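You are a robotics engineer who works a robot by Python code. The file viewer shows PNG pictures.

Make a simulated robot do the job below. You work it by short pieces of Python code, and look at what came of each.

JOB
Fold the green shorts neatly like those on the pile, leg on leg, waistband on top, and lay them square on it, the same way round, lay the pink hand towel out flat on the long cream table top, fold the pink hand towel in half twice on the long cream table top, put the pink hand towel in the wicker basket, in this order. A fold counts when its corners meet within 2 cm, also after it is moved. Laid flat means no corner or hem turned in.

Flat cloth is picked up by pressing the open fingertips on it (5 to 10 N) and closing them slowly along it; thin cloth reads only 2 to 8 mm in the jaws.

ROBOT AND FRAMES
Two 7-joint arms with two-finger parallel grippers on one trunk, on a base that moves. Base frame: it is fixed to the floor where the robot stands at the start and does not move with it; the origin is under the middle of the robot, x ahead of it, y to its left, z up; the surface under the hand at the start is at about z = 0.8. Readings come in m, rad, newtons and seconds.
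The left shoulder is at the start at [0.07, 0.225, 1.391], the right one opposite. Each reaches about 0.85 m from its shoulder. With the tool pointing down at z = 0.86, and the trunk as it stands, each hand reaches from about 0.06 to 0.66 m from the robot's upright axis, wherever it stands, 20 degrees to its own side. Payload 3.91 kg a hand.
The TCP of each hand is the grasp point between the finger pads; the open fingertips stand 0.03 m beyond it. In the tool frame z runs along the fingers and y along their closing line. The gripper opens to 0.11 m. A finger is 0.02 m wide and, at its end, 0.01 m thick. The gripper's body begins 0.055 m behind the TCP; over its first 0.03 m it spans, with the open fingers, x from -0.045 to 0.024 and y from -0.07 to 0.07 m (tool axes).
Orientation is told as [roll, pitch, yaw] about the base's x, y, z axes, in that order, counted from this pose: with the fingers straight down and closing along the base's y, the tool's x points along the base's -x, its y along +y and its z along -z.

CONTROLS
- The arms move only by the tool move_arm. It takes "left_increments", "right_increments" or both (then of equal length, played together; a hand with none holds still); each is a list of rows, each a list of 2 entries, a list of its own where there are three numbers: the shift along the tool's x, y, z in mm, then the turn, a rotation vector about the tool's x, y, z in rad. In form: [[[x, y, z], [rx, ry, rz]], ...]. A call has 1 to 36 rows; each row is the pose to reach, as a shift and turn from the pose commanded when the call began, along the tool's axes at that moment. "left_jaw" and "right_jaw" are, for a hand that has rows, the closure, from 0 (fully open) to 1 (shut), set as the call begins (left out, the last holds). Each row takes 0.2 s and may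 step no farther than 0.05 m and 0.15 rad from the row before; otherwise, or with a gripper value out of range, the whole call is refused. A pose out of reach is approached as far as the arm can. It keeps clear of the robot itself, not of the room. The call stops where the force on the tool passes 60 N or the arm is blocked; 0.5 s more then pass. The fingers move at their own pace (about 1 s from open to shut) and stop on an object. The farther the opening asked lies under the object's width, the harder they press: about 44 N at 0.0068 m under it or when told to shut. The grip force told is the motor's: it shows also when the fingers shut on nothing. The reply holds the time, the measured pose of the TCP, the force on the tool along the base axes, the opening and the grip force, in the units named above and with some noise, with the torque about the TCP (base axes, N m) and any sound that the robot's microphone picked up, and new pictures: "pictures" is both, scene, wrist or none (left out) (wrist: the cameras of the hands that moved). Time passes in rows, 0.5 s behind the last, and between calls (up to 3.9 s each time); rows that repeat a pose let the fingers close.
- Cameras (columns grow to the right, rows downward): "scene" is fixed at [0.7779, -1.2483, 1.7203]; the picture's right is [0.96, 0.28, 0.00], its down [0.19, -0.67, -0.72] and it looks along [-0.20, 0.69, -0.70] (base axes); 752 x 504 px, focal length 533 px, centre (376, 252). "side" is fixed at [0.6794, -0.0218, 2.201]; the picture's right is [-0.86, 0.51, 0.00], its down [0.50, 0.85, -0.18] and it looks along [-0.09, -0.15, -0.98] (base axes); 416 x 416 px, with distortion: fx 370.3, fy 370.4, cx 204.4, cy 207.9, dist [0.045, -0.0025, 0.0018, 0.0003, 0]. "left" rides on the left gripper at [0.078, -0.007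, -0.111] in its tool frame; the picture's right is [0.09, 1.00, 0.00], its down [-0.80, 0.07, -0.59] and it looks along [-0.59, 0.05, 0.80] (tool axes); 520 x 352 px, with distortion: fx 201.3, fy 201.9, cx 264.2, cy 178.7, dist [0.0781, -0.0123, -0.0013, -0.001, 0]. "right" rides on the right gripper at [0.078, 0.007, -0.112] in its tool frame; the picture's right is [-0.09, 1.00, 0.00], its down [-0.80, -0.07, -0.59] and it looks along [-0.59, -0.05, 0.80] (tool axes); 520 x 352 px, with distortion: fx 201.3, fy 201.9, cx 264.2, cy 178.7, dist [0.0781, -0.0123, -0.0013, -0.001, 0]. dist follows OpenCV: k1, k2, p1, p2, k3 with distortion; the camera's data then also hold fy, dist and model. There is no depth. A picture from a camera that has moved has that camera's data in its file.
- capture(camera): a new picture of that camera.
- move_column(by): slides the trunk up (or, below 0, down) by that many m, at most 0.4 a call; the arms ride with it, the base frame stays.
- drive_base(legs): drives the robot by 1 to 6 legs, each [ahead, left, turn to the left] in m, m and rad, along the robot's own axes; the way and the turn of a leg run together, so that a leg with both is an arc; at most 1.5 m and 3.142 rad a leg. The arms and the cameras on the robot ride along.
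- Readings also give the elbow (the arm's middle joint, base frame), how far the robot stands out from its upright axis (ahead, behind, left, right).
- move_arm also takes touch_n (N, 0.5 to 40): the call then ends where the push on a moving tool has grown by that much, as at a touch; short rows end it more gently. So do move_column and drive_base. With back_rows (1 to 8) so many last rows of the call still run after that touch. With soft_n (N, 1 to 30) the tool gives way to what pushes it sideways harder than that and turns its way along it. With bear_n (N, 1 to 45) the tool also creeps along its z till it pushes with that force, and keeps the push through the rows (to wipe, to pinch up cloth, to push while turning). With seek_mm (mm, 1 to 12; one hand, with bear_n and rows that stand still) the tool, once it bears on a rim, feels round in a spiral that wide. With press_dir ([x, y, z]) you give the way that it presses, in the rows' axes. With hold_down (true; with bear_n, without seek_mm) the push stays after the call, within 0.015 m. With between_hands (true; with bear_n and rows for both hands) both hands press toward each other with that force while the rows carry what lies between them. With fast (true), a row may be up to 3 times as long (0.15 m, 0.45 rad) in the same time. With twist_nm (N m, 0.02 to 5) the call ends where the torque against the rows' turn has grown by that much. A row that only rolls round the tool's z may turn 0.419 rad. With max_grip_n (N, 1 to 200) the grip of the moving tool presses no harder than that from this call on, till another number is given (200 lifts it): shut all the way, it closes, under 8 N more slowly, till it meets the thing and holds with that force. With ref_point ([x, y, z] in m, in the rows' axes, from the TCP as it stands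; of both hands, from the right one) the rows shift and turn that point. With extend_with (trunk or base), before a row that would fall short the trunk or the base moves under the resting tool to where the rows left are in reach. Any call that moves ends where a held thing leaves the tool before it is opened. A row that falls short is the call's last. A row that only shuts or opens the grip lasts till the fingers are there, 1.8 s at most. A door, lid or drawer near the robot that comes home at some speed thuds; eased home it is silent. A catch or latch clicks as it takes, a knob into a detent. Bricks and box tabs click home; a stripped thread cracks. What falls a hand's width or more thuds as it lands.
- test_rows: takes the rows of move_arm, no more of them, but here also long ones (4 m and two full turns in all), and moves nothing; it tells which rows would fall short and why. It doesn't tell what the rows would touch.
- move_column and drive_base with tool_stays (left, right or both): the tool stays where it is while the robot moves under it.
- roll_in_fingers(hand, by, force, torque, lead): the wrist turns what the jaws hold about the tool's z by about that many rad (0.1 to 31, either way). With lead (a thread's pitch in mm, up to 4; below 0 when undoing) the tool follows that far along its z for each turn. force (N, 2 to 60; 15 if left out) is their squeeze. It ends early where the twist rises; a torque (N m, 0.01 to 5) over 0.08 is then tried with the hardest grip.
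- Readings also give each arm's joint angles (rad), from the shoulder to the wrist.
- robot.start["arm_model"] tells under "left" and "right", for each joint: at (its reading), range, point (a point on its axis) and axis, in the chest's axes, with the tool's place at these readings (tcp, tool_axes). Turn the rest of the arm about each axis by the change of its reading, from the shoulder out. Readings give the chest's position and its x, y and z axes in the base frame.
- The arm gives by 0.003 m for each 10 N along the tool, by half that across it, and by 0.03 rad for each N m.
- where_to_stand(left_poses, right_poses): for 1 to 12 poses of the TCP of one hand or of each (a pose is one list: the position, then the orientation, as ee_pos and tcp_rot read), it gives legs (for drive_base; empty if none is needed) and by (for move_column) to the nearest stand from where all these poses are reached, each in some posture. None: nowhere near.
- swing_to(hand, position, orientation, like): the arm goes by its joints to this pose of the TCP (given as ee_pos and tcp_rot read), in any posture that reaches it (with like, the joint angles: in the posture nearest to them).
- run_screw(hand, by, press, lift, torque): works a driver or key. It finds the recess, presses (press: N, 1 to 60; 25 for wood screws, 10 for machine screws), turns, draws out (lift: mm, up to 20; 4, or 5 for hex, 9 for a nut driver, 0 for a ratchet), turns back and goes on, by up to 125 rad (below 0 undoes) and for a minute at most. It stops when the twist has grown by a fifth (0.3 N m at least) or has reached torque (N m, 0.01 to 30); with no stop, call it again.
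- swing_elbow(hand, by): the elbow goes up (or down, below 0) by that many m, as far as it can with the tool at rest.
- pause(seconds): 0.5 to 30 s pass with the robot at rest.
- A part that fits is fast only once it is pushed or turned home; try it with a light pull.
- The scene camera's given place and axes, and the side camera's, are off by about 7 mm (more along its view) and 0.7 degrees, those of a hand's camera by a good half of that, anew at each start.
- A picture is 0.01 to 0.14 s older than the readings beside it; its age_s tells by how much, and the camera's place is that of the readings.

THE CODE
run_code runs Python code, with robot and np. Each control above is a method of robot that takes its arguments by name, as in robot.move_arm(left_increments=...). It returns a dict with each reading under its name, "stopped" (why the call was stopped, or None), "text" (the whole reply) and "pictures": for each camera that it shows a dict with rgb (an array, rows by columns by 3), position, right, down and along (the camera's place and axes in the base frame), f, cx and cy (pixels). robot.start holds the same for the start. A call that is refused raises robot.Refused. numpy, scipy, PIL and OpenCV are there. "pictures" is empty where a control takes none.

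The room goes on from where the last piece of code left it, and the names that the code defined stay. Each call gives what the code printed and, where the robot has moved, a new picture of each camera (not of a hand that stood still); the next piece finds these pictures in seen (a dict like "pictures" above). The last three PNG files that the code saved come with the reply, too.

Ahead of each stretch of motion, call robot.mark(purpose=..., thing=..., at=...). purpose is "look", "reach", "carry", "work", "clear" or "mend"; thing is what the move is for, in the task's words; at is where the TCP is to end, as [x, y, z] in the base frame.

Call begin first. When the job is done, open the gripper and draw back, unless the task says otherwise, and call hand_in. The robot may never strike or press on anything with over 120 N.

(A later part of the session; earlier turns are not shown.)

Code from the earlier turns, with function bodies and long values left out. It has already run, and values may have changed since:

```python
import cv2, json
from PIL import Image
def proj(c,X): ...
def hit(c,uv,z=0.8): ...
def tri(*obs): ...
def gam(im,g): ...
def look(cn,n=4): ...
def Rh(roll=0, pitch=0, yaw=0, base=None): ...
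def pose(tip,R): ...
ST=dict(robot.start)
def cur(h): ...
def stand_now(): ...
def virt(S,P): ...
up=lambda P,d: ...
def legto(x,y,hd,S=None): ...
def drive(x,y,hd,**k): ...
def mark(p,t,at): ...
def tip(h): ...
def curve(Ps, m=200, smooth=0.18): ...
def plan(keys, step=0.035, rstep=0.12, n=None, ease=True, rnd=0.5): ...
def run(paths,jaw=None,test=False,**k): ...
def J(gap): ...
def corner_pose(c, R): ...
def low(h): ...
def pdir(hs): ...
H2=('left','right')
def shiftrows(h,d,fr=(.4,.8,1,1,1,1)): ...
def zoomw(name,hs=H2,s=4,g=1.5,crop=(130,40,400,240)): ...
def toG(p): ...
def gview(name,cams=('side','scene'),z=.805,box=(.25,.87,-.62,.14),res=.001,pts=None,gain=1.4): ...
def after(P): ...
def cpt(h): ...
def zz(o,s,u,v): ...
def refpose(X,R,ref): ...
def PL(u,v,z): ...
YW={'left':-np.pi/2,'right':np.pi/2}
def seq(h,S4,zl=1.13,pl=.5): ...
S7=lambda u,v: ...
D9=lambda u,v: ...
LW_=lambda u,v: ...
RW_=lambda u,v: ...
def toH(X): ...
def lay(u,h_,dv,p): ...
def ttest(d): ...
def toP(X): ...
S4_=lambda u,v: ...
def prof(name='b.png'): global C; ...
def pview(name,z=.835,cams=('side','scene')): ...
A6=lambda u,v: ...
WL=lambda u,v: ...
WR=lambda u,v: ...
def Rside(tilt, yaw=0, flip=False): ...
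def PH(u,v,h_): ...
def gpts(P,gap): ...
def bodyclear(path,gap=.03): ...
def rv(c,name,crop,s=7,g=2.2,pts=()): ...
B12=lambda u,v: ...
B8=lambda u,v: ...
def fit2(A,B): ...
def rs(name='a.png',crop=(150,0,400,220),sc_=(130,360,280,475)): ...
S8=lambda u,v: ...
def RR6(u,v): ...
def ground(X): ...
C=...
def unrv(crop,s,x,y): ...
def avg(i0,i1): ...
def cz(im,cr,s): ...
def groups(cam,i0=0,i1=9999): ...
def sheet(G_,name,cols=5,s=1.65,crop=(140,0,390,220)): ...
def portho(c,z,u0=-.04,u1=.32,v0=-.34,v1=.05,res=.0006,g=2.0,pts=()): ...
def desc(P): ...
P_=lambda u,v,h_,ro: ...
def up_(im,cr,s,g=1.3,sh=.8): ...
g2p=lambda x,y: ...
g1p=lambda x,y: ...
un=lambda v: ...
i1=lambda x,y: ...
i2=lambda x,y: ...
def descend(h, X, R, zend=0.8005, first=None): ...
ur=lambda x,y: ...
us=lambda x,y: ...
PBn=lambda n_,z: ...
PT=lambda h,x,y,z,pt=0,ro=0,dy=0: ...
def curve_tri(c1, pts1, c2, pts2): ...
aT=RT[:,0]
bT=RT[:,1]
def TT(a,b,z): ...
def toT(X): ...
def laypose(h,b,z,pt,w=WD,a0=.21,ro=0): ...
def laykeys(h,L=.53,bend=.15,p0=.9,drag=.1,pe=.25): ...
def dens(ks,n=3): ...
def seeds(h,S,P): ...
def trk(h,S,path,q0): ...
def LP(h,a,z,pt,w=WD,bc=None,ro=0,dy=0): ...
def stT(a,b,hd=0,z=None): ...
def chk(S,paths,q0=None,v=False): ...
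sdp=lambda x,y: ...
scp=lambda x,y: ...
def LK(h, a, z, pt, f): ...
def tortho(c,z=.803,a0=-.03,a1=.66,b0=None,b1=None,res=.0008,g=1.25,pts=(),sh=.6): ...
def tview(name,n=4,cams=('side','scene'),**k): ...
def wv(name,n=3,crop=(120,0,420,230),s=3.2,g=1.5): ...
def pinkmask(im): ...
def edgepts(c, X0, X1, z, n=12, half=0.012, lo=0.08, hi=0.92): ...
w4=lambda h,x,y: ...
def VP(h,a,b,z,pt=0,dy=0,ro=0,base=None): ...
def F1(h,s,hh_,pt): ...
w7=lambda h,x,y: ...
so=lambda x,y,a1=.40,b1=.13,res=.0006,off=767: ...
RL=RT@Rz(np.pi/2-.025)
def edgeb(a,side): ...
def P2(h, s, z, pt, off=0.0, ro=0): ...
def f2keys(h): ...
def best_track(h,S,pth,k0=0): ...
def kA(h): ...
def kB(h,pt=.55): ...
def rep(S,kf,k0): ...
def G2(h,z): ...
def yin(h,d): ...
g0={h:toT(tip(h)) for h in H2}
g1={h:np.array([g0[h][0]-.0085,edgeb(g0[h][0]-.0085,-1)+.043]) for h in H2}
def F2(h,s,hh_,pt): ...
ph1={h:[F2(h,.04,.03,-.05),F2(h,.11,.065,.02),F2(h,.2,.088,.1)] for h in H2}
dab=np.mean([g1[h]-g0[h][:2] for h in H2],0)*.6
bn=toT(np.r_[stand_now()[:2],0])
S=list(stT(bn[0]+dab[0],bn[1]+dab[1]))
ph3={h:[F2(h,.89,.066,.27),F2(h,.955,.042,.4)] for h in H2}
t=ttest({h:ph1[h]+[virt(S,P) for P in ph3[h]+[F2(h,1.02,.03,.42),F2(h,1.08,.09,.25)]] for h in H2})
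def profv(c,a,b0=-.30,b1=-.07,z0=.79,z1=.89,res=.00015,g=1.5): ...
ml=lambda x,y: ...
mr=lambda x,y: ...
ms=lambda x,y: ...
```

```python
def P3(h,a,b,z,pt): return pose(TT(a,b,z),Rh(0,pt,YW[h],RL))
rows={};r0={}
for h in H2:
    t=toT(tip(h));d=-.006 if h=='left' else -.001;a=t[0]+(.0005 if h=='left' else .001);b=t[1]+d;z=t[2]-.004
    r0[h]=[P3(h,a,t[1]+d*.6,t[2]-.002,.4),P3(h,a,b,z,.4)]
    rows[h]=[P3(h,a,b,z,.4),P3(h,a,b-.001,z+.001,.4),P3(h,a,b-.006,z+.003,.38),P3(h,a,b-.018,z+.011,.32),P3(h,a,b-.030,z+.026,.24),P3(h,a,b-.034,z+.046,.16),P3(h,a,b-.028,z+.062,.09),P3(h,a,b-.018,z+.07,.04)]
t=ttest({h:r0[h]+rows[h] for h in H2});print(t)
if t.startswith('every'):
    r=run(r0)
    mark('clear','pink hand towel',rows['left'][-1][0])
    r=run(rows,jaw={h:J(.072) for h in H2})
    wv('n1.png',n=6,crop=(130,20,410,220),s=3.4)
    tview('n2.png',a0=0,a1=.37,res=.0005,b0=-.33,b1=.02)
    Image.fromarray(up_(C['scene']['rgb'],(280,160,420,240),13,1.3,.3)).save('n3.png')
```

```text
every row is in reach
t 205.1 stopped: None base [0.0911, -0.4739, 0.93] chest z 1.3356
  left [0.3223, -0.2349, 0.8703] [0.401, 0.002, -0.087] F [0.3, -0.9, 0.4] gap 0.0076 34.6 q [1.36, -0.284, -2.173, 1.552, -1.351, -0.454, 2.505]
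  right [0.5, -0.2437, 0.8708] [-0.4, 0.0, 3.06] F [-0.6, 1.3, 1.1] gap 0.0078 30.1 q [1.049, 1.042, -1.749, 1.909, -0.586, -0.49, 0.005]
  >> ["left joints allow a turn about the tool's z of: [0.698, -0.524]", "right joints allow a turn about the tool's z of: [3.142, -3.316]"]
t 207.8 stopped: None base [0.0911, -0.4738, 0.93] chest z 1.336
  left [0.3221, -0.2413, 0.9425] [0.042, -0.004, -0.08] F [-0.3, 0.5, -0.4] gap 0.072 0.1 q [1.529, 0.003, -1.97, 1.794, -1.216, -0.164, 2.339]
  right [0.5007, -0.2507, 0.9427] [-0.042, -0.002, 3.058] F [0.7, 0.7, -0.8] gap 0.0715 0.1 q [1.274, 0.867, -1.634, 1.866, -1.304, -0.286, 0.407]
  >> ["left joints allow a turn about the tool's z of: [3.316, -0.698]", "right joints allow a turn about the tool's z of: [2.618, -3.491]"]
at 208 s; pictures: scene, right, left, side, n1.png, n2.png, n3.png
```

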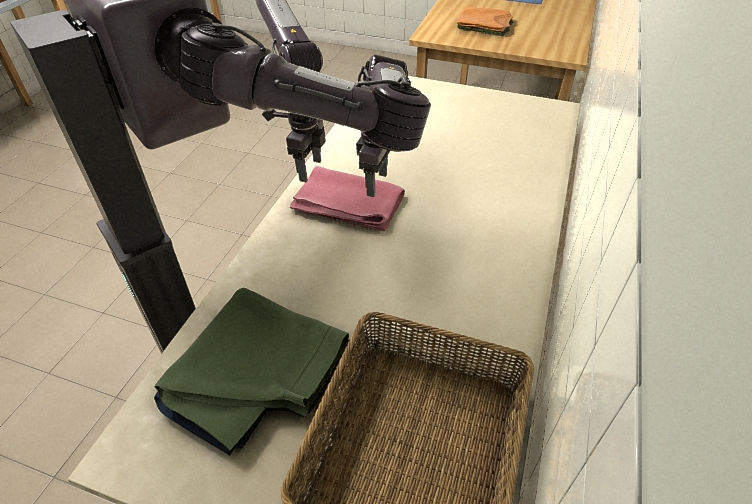

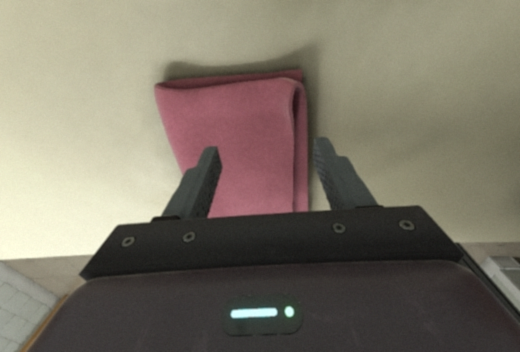

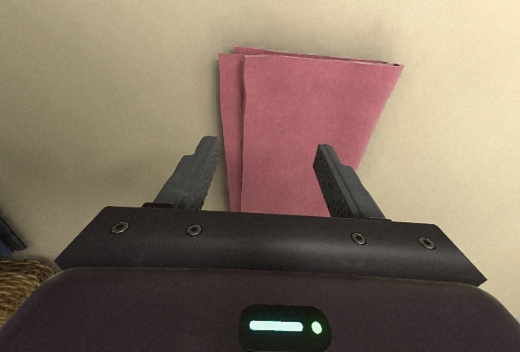

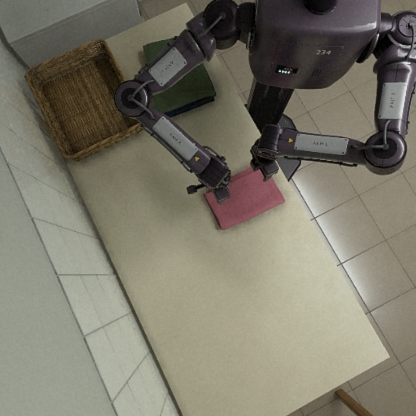

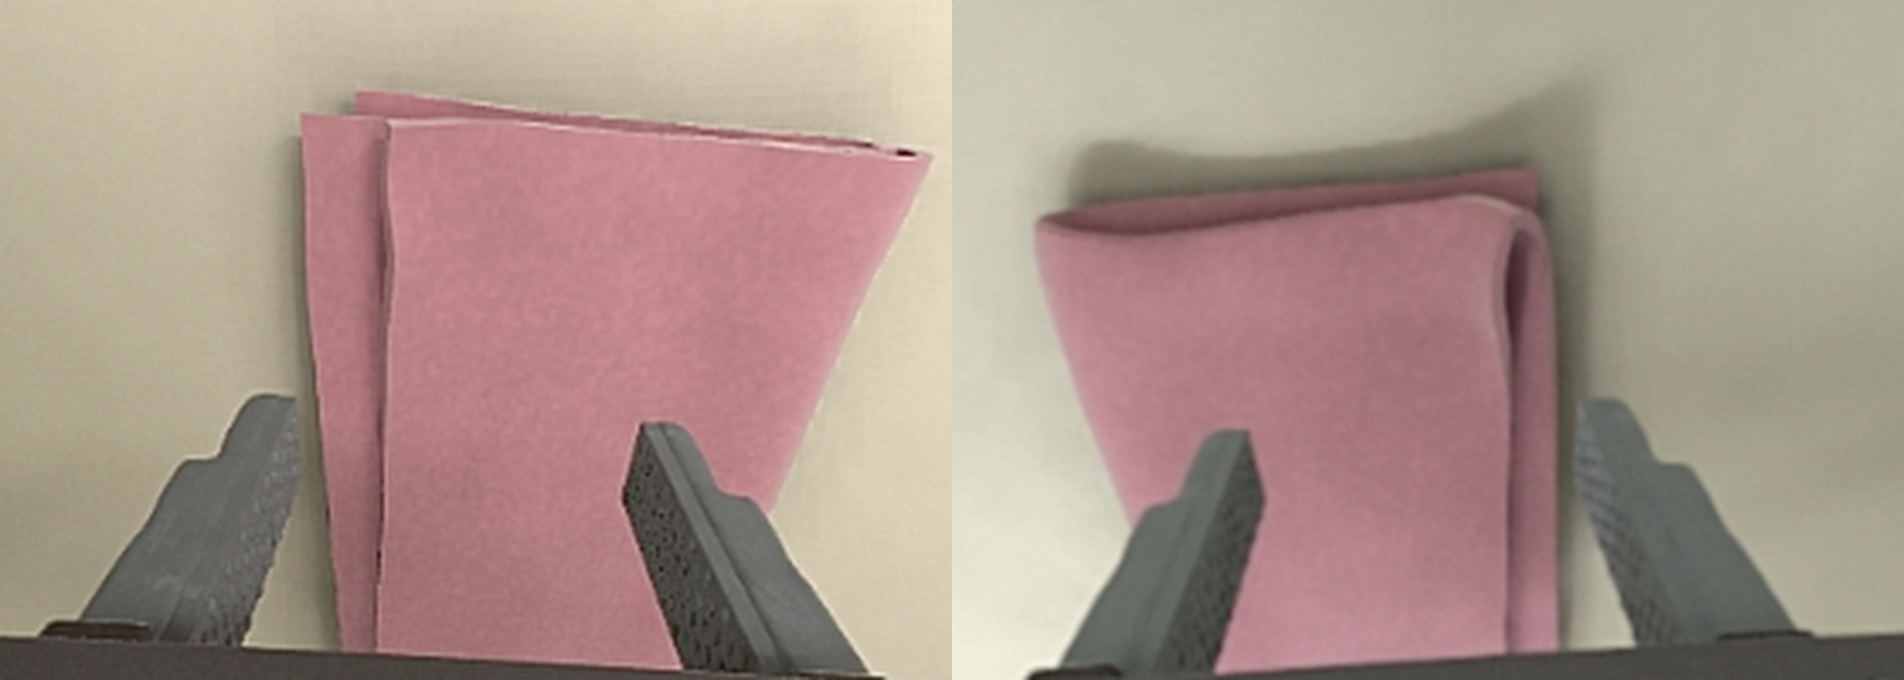

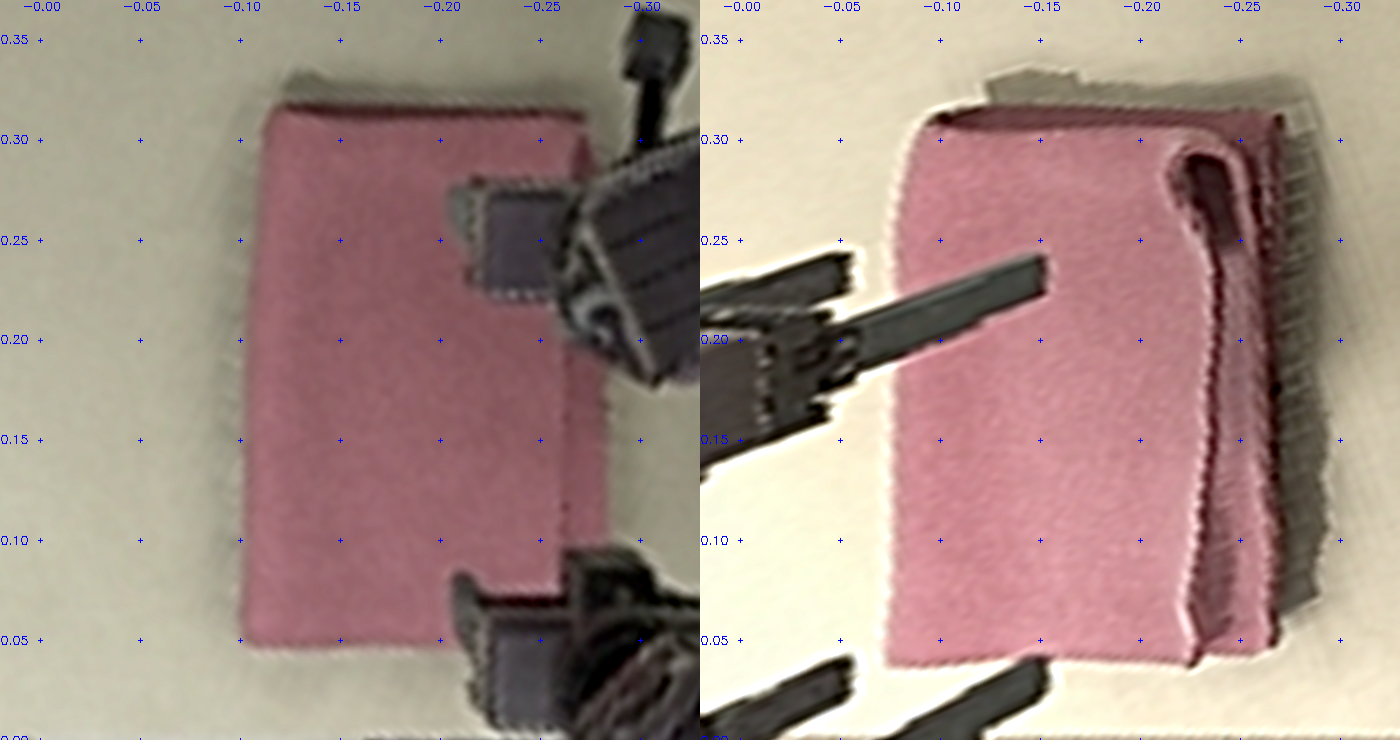

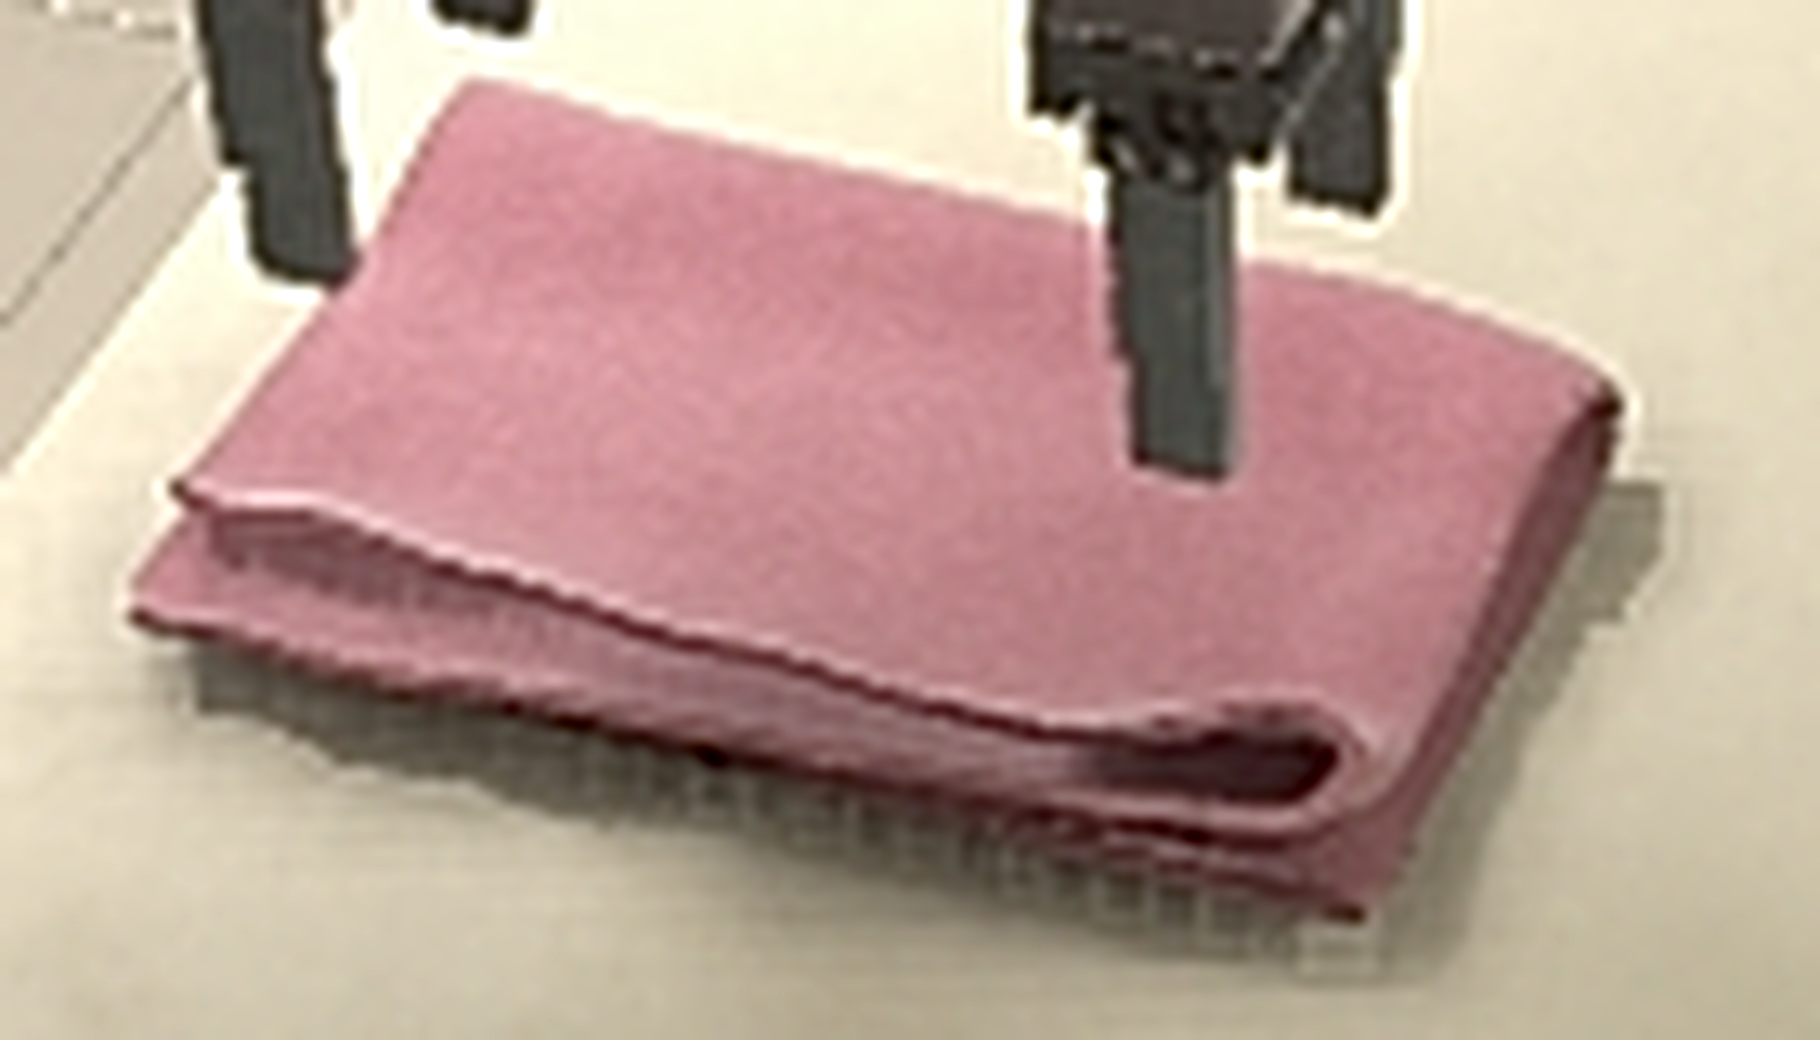

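```python
for cn in C:C[cn]=look(cn,10)
Image.fromarray(np.hstack([up_(C['left']['rgb'],(205,35,285,115),12,1.5,.7),up_(C['scene']['rgb'],(283,185,323,225),24,1.3,.3)])).save('n4.png')
for nm,p,q in[('D',(302,114),(130,605)),('A',(388,122),(172,487))]:
    o=tri((C['left'],w7('left',*p)),(C['scene'],ms(*q)));print(nm,toT(o[0]).round(4),o[1])
for z in(.803,.816):print('C/B',toT(hit(C['left'],w7('left',357,92),z)))
print('tube',[toT(tri((C['right'],w7('right',*p)),(C['scene'],ms(*q)))[0]).round(4) for p,q in[((1525,215),(1355,760)),((1497,270),(1270,700)),((1537,168),(1365,912))]])
Cf2={k:C[k] for k in C}
```

```text
D [ 0.0528 -0.278   0.8165] [array([0.7, 1.2]), array([-0.4,  0. ])]
A [ 0.0519 -0.2539  0.8281] [array([0.7, 1.3]), array([-0.4,  0.1])]
C/B [ 0.0471 -0.2642  0.803 ]
C/B [ 0.046  -0.2633  0.816 ]
tube [array([ 0.3109, -0.2662,  0.8401]), array([ 0.2944, -0.2582,  0.8422]), array([ 0.316 , -0.2728,  0.8079])]
at 208 s; pictures: n4.png
```

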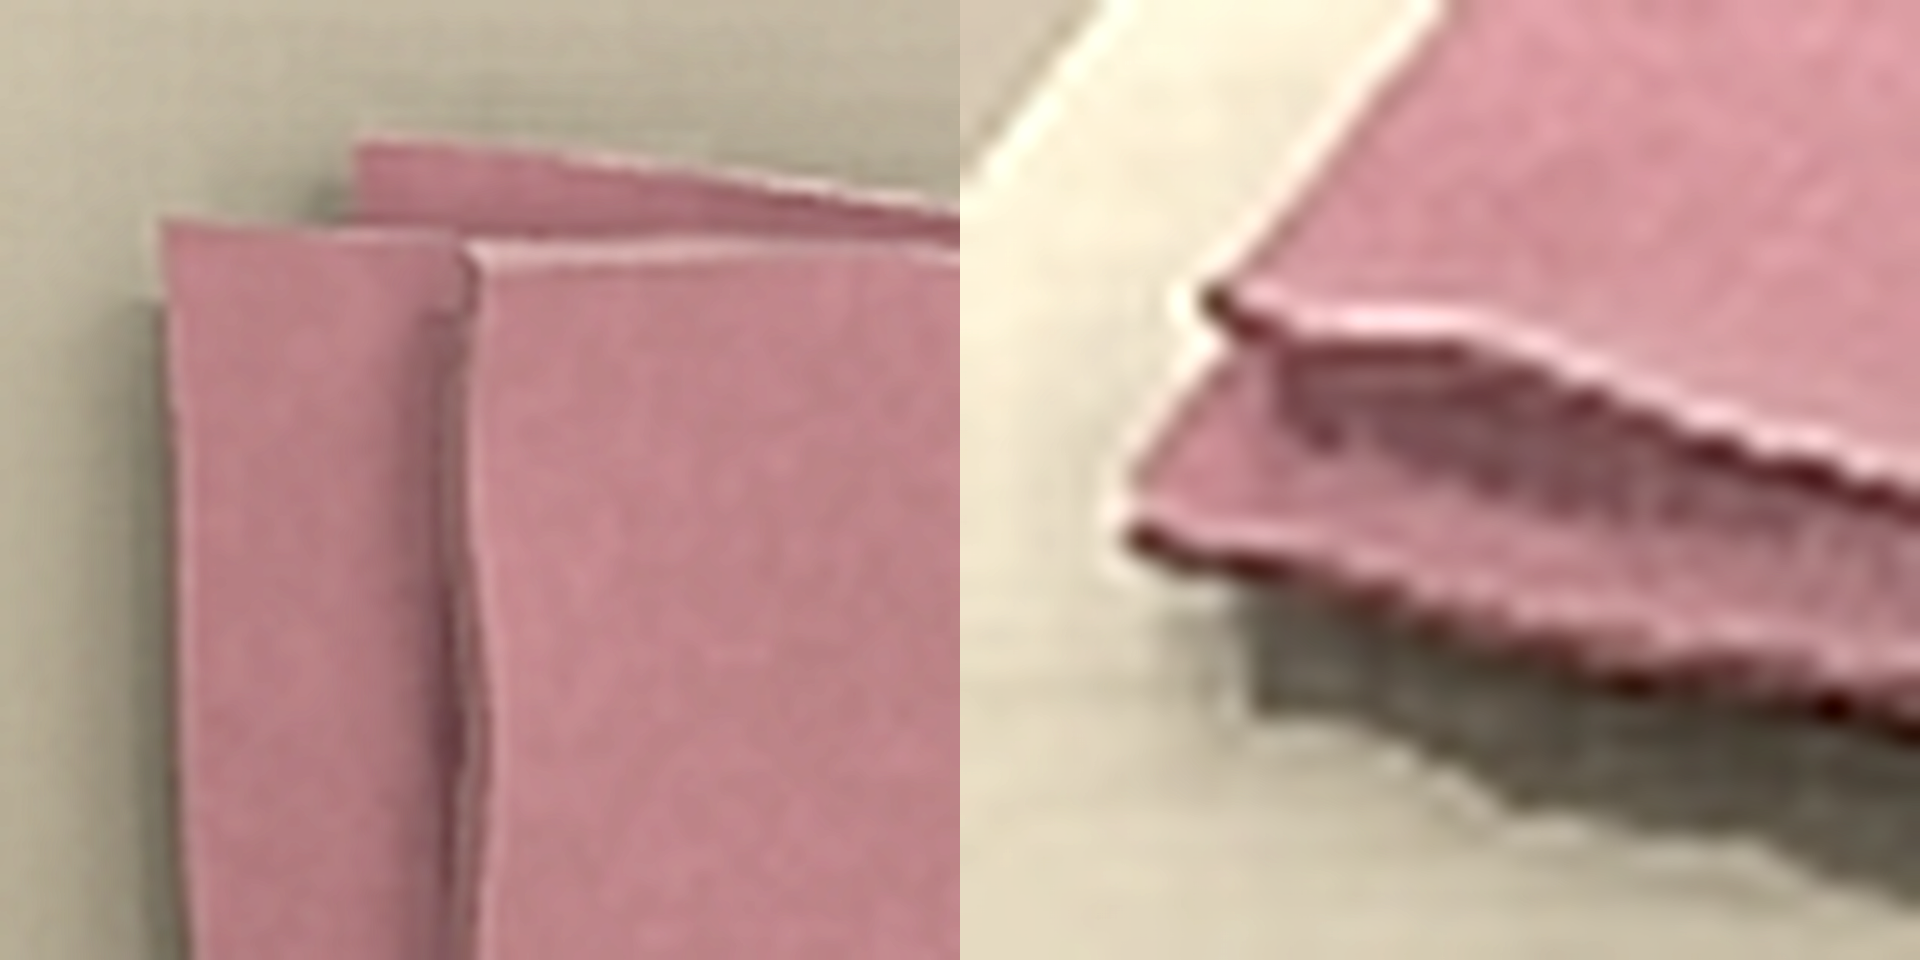

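```python
scA=[ms(*p) for p in[(172,487),(300,505),(450,555),(650,628),(850,688),(1050,728),(1150,718),(1270,695)]]
scD=[ms(*p) for p in[(130,605),(300,650),(500,690),(700,740),(900,785),(1100,808),(1250,822),(1340,790)]]
scB=[ms(*p) for p in[(520,712),(700,758),(900,805),(1100,850),(1365,915)]]
lA=[w7('left',*p) for p in[(389,140),(390,200),(393,280),(388,400),(382,520),(378,640)]];lD=[w7('left',*p) for p in[(303,140),(305,220),(309,320),(320,440),(332,550),(343,645)]]
rA=[w7('right',*p) for p in[(1497,270),(1503,340),(1508,420),(1508,520),(1508,640)]];rD=[w7('right',*p) for p in[(1546,250),(1553,320),(1557,420),(1558,520),(1558,640)]]
def ct(c1,pts,c2,pl):
    P2_=np.array(pl,float);s=np.linspace(0,len(P2_)-1,500);D=np.c_[np.interp(s,range(len(P2_)),P2_[:,0]),np.interp(s,range(len(P2_)),P2_[:,1])];out=[]
    for p in pts:
        X=np.array([hit(c1,p,z) for z in(.795,.87)]);X=X[0]+(X[1]-X[0])*np.linspace(0,1,300)[:,None]
        d=np.linalg.norm(np.array(proj(c2,X))[:,None]-D[None],axis=2).min(1);out.append(toT(X[d.argmin()]).round(4).tolist())
    return out
print('A',ct(C['left'],lA,C['scene'],scA),ct(C['right'],rA,C['scene'],scA))
print('D',ct(C['left'],lD,C['scene'],scD),ct(C['right'],rD,C['scene'],scD))
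print([toT(tip(h)) for h in H2])
```

```text
A [[0.0548, -0.2543, 0.8291], [0.0687, -0.254, 0.8306], [0.0901, -0.2533, 0.8301], [0.1307, -0.2552, 0.8261], [0.1836, -0.2578, 0.8221], [0.2465, -0.2598, 0.8251]] [[0.2994, -0.2578, 0.8419], [0.2778, -0.2591, 0.8391], [0.2432, -0.2609, 0.8251], [0.1983, -0.2599, 0.8233], [0.136, -0.2578, 0.8281]]
D [[0.0578, -0.2787, 0.8173], [0.078, -0.2799, 0.8178], [0.1073, -0.2809, 0.8188], [0.1507, -0.2802, 0.8193], [0.2025, -0.2786, 0.8176], [0.2543, -0.2759, 0.8206]] [[0.3004, -0.2728, 0.8316], [0.2772, -0.2761, 0.8248], [0.2392, -0.2787, 0.8208], [0.1935, -0.2801, 0.8191], [0.1263, -0.2809, 0.8201]]
[array([ 0.1018, -0.2346,  0.9125]), array([ 0.2804, -0.2338,  0.9127])]
at 208 s; pictures: none, as the robot has not moved
```

```python
wv('w.png',4,crop=(130,20,410,220),s=3.4)
tview('t.png',4,a0=-.03,a1=.42,b0=-.42,b1=.05,res=.0006)
Image.fromarray(np.hstack([cv2.resize(C['scene']['rgb'],None,fx=1.5,fy=1.5,interpolation=cv2.INTER_CUBIC),cv2.resize(C['side']['rgb'],(756,756),interpolation=cv2.INTER_CUBIC)])).save('s.png')
print(stand_now(),[toT(tip(h)).round(4) for h in H2])
```

```text
(0.0911, -0.4738, 0.93, 1.336) [array([ 0.1018, -0.2346,  0.9125]), array([ 0.2804, -0.2338,  0.9127])]
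at 208 s; pictures: w.png, t.png, s.png
```

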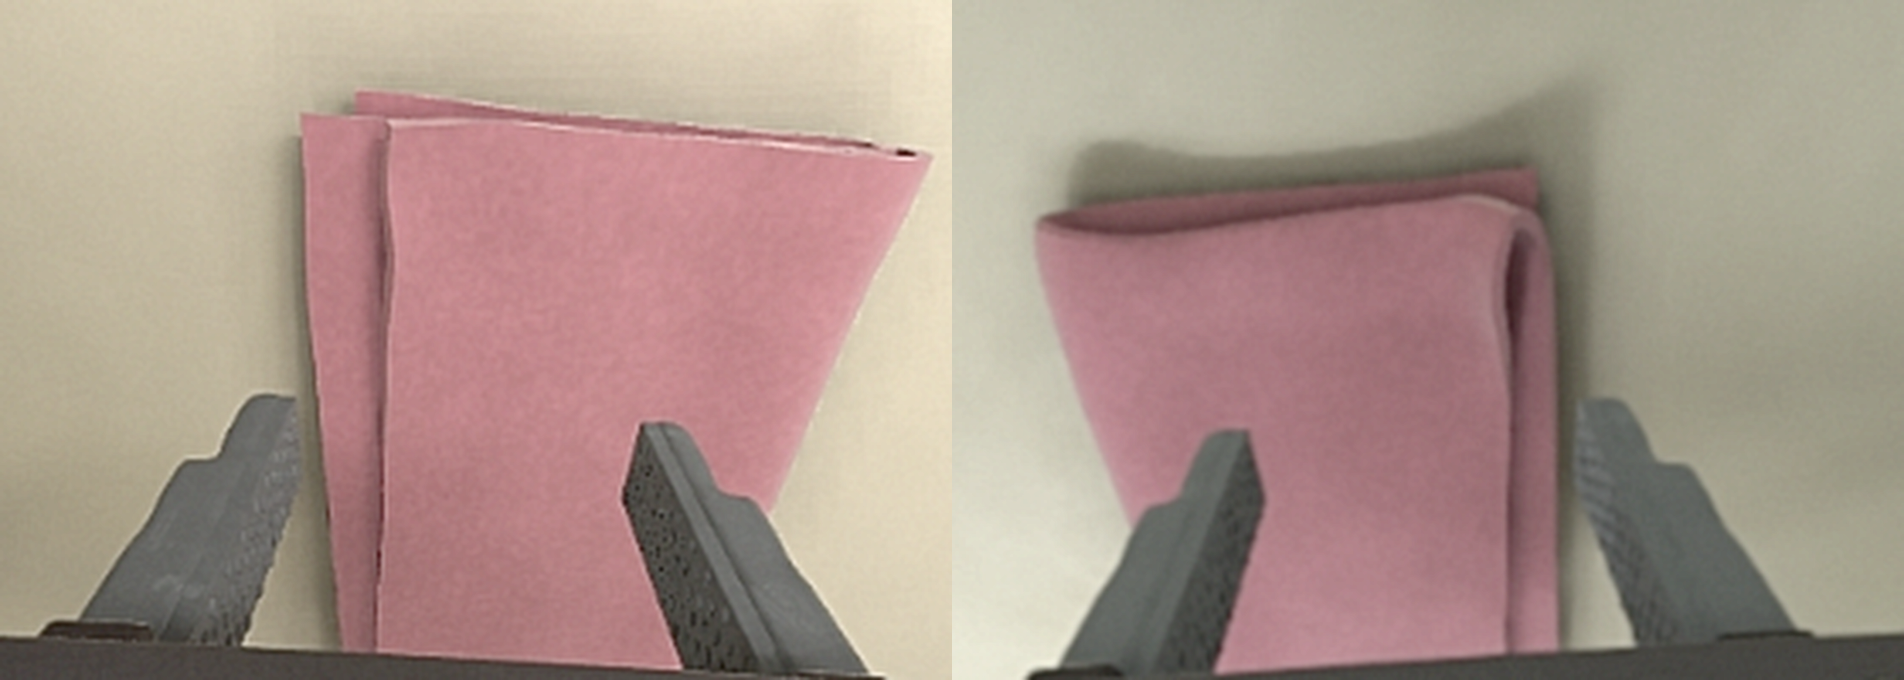

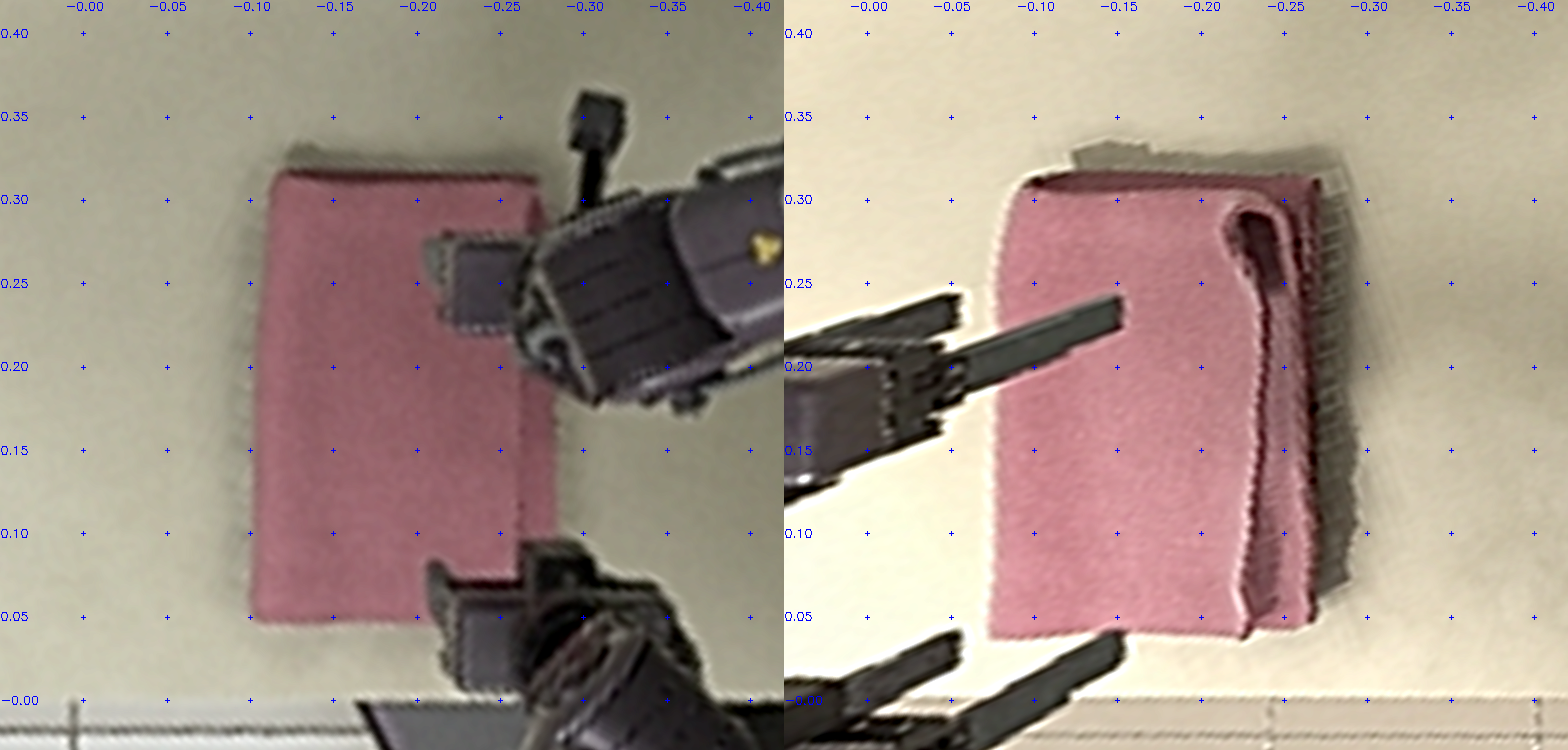

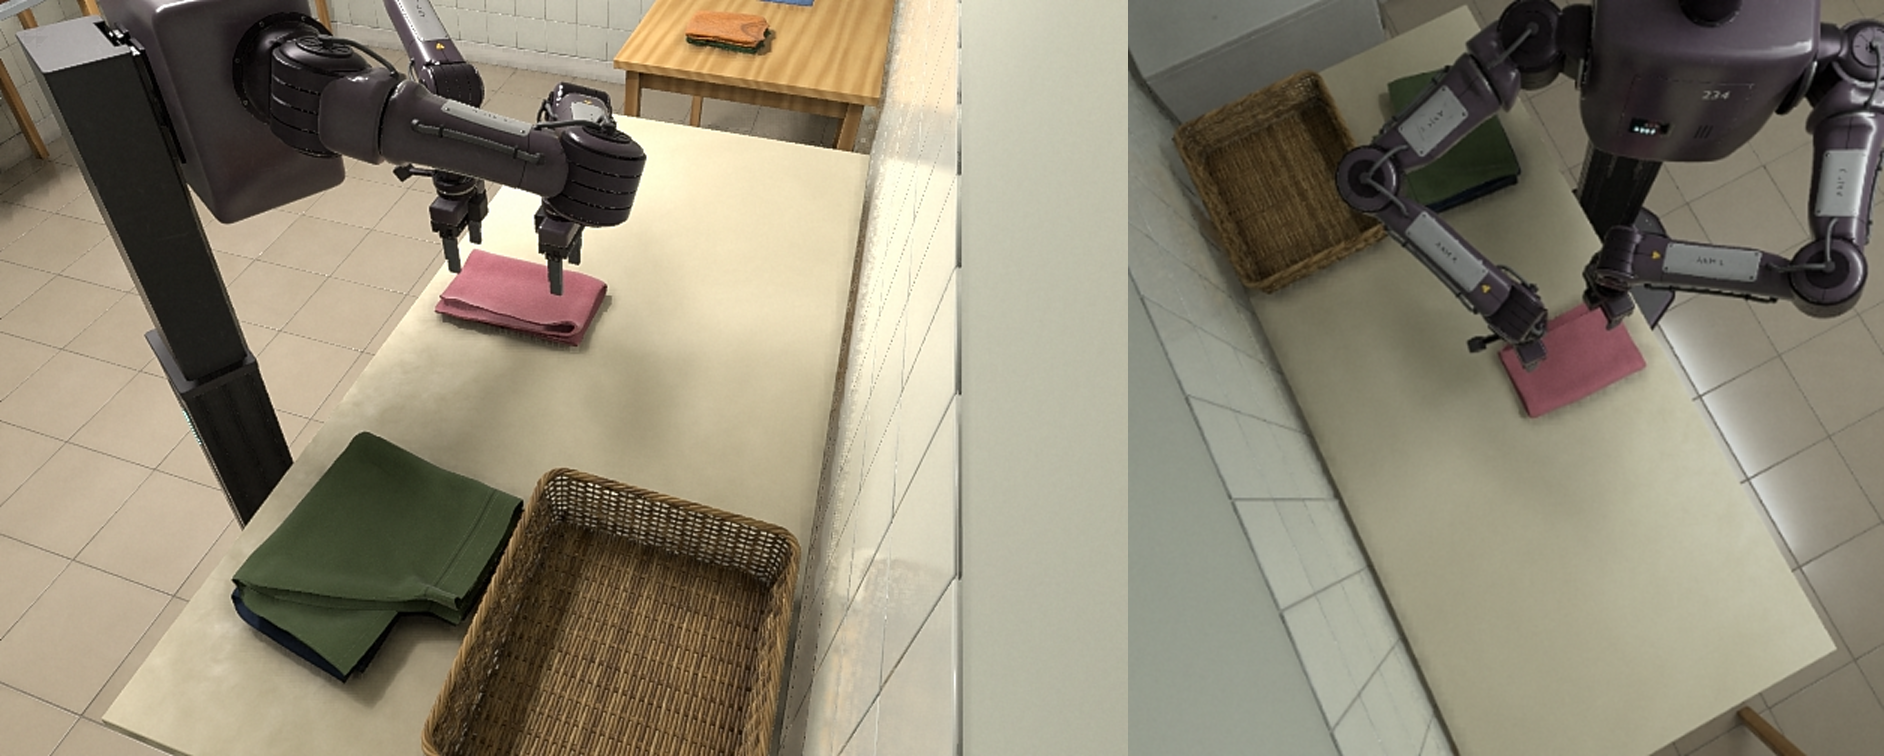

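```python
GA={'left':.10,'right':.26};GB={'left':-.262,'right':-.265}
def kpin(h): return [P3(h,GA[h],GB[h],.85,.03),P3(h,GA[h],GB[h],.8115,.03)]
pp=plan({h:kpin(h) for h in H2},step=.025)
print(ttest(pp))
S=stand_now();print(chk(S,pp))
def U(h,b,hh,pt): return P3(h,GA[h]+(b+.24)*.025,b+(GB[h]+.262),.8+hh,pt)
k1=lambda h:kpin(h)+[U(h,-.236,.013,.03),U(h,-.22,.05,.03),U(h,-.18,.10,0)]
print(chk(S,{h:dens([cur(h)]+k1(h),3) for h in H2}))
for db in(.15,.18,.2):
  for pt in(-.15,-.3):
    SA2=stT(-.11,-.485+db,.98)
    f=lambda h:[virt2 for virt2 in [U(h,-.18+db,.115,-.05),U(h,.02,.10,pt*.7),U(h,.06,.025,pt),U(h,.09,.09,pt)]]
    print(db,pt,rep(SA2,f,0))
```

```text
every row is in reach
({'left': 0.0, 'right': 0.0}, array([0.05, 0.09]), {'left': 0.22, 'right': 0.23})
({'left': 0.0, 'right': 0.0}, array([0.05, 0.09]), {'left': 0.2, 'right': 0.22})
0.15 -0.15 ({'left': 0.0, 'right': 0.0}, array([0.048, 0.144]), {'left': (0.26, 1.22), 'right': (0.13, 0.55)})
0.15 -0.3 {'left': 0.0, 'right': 0.023}
0.18 -0.15 ({'left': 0.0, 'right': 0.0}, array([0.05 , 0.153]), {'left': (0.27, 1.3), 'right': (0.16, 0.88)})
0.18 -0.3 ({'left': 0.0, 'right': 0.0}, array([0.021, 0.125]), {'left': (0.28, 1.19), 'right': (0.1, 0.45)})
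0.2 -0.15 ({'left': 0.0, 'right': 0.0}, array([0.05 , 0.153]), {'left': (0.27, 1.35), 'right': (0.18, 1.03)})
0.2 -0.3 ({'left': 0.0, 'right': 0.0}, array([0.04 , 0.149]), {'left': (0.28, 1.24), 'right': (0.08, 0.68)})
at 208 s; pictures: scene, side
```

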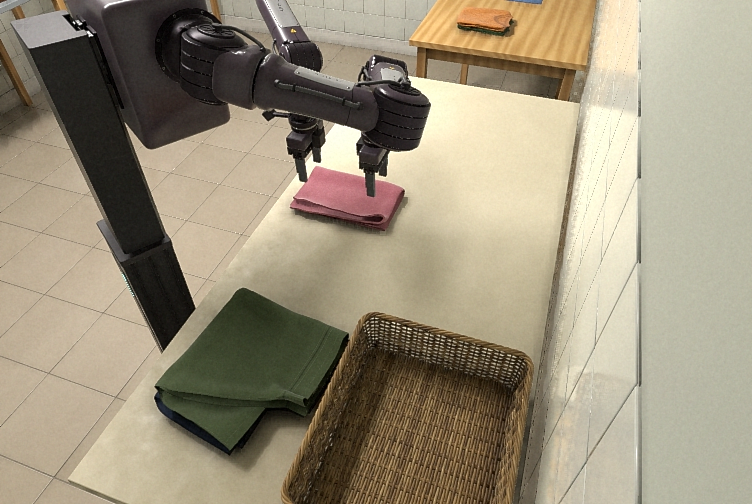

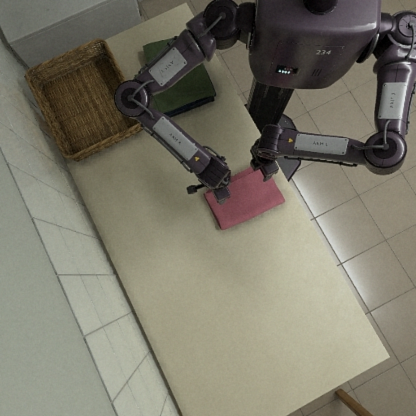

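```python
mark('mend','pink hand towel',pp['right'][-1][0])
for h in H2: pp[h]+= [pp[h][-1]]
run(pp,jaw={h:J(.06) for h in H2})
for h in H2: print(h,toT(tip(h)).round(4),{k:np.round(v,4) for k,v in ST.items() if k.startswith(h) and ('force' in k or 'open' in k)})
wv('w.png',4,crop=(130,20,410,220),s=3.4)
C['scene']=look('scene',6)
Image.fromarray(up_(C['scene']['rgb'],(280,160,420,240),13)).save('s.png')
```

```text
t 209.6 stopped: None base [0.0911, -0.4739, 0.93] chest z 1.3347
  left [0.3183, -0.2682, 0.8427] [0.03, 0.0, -0.08] F [0.9, 1.7, 5.6] gap 0.0601 0.4 q [1.325, -0.105, -2.133, 1.576, -1.054, -0.274, 2.248]
  right [0.4777, -0.2804, 0.8432] [-0.035, 0.0, 3.058] F [0.7, -0.2, 4.3] gap 0.0596 0.0 q [1.103, 0.829, -1.765, 1.768, -1.045, -0.421, 0.295]
  >> ["left joints allow a turn about the tool's z of: [1.745, -1.047]", "right joints allow a turn about the tool's z of: [2.967, -3.491]"]
left [ 0.0994 -0.2621  0.8127] {'left_force': array([0.9, 1.7, 5.6]), 'left_finger_force': np.float64(0.4), 'left_mean force': array([1.77, 1.06, 7.49])}
right [ 0.2592 -0.265   0.8132] {'right_force': array([ 0.7, -0.2,  4.3]), 'right_finger_force': np.float64(0.0), 'right_mean force': array([ 1.44, -0.55,  8.6 ])}
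at 210 s; pictures: scene, right, left, side, w.png, s.png
```

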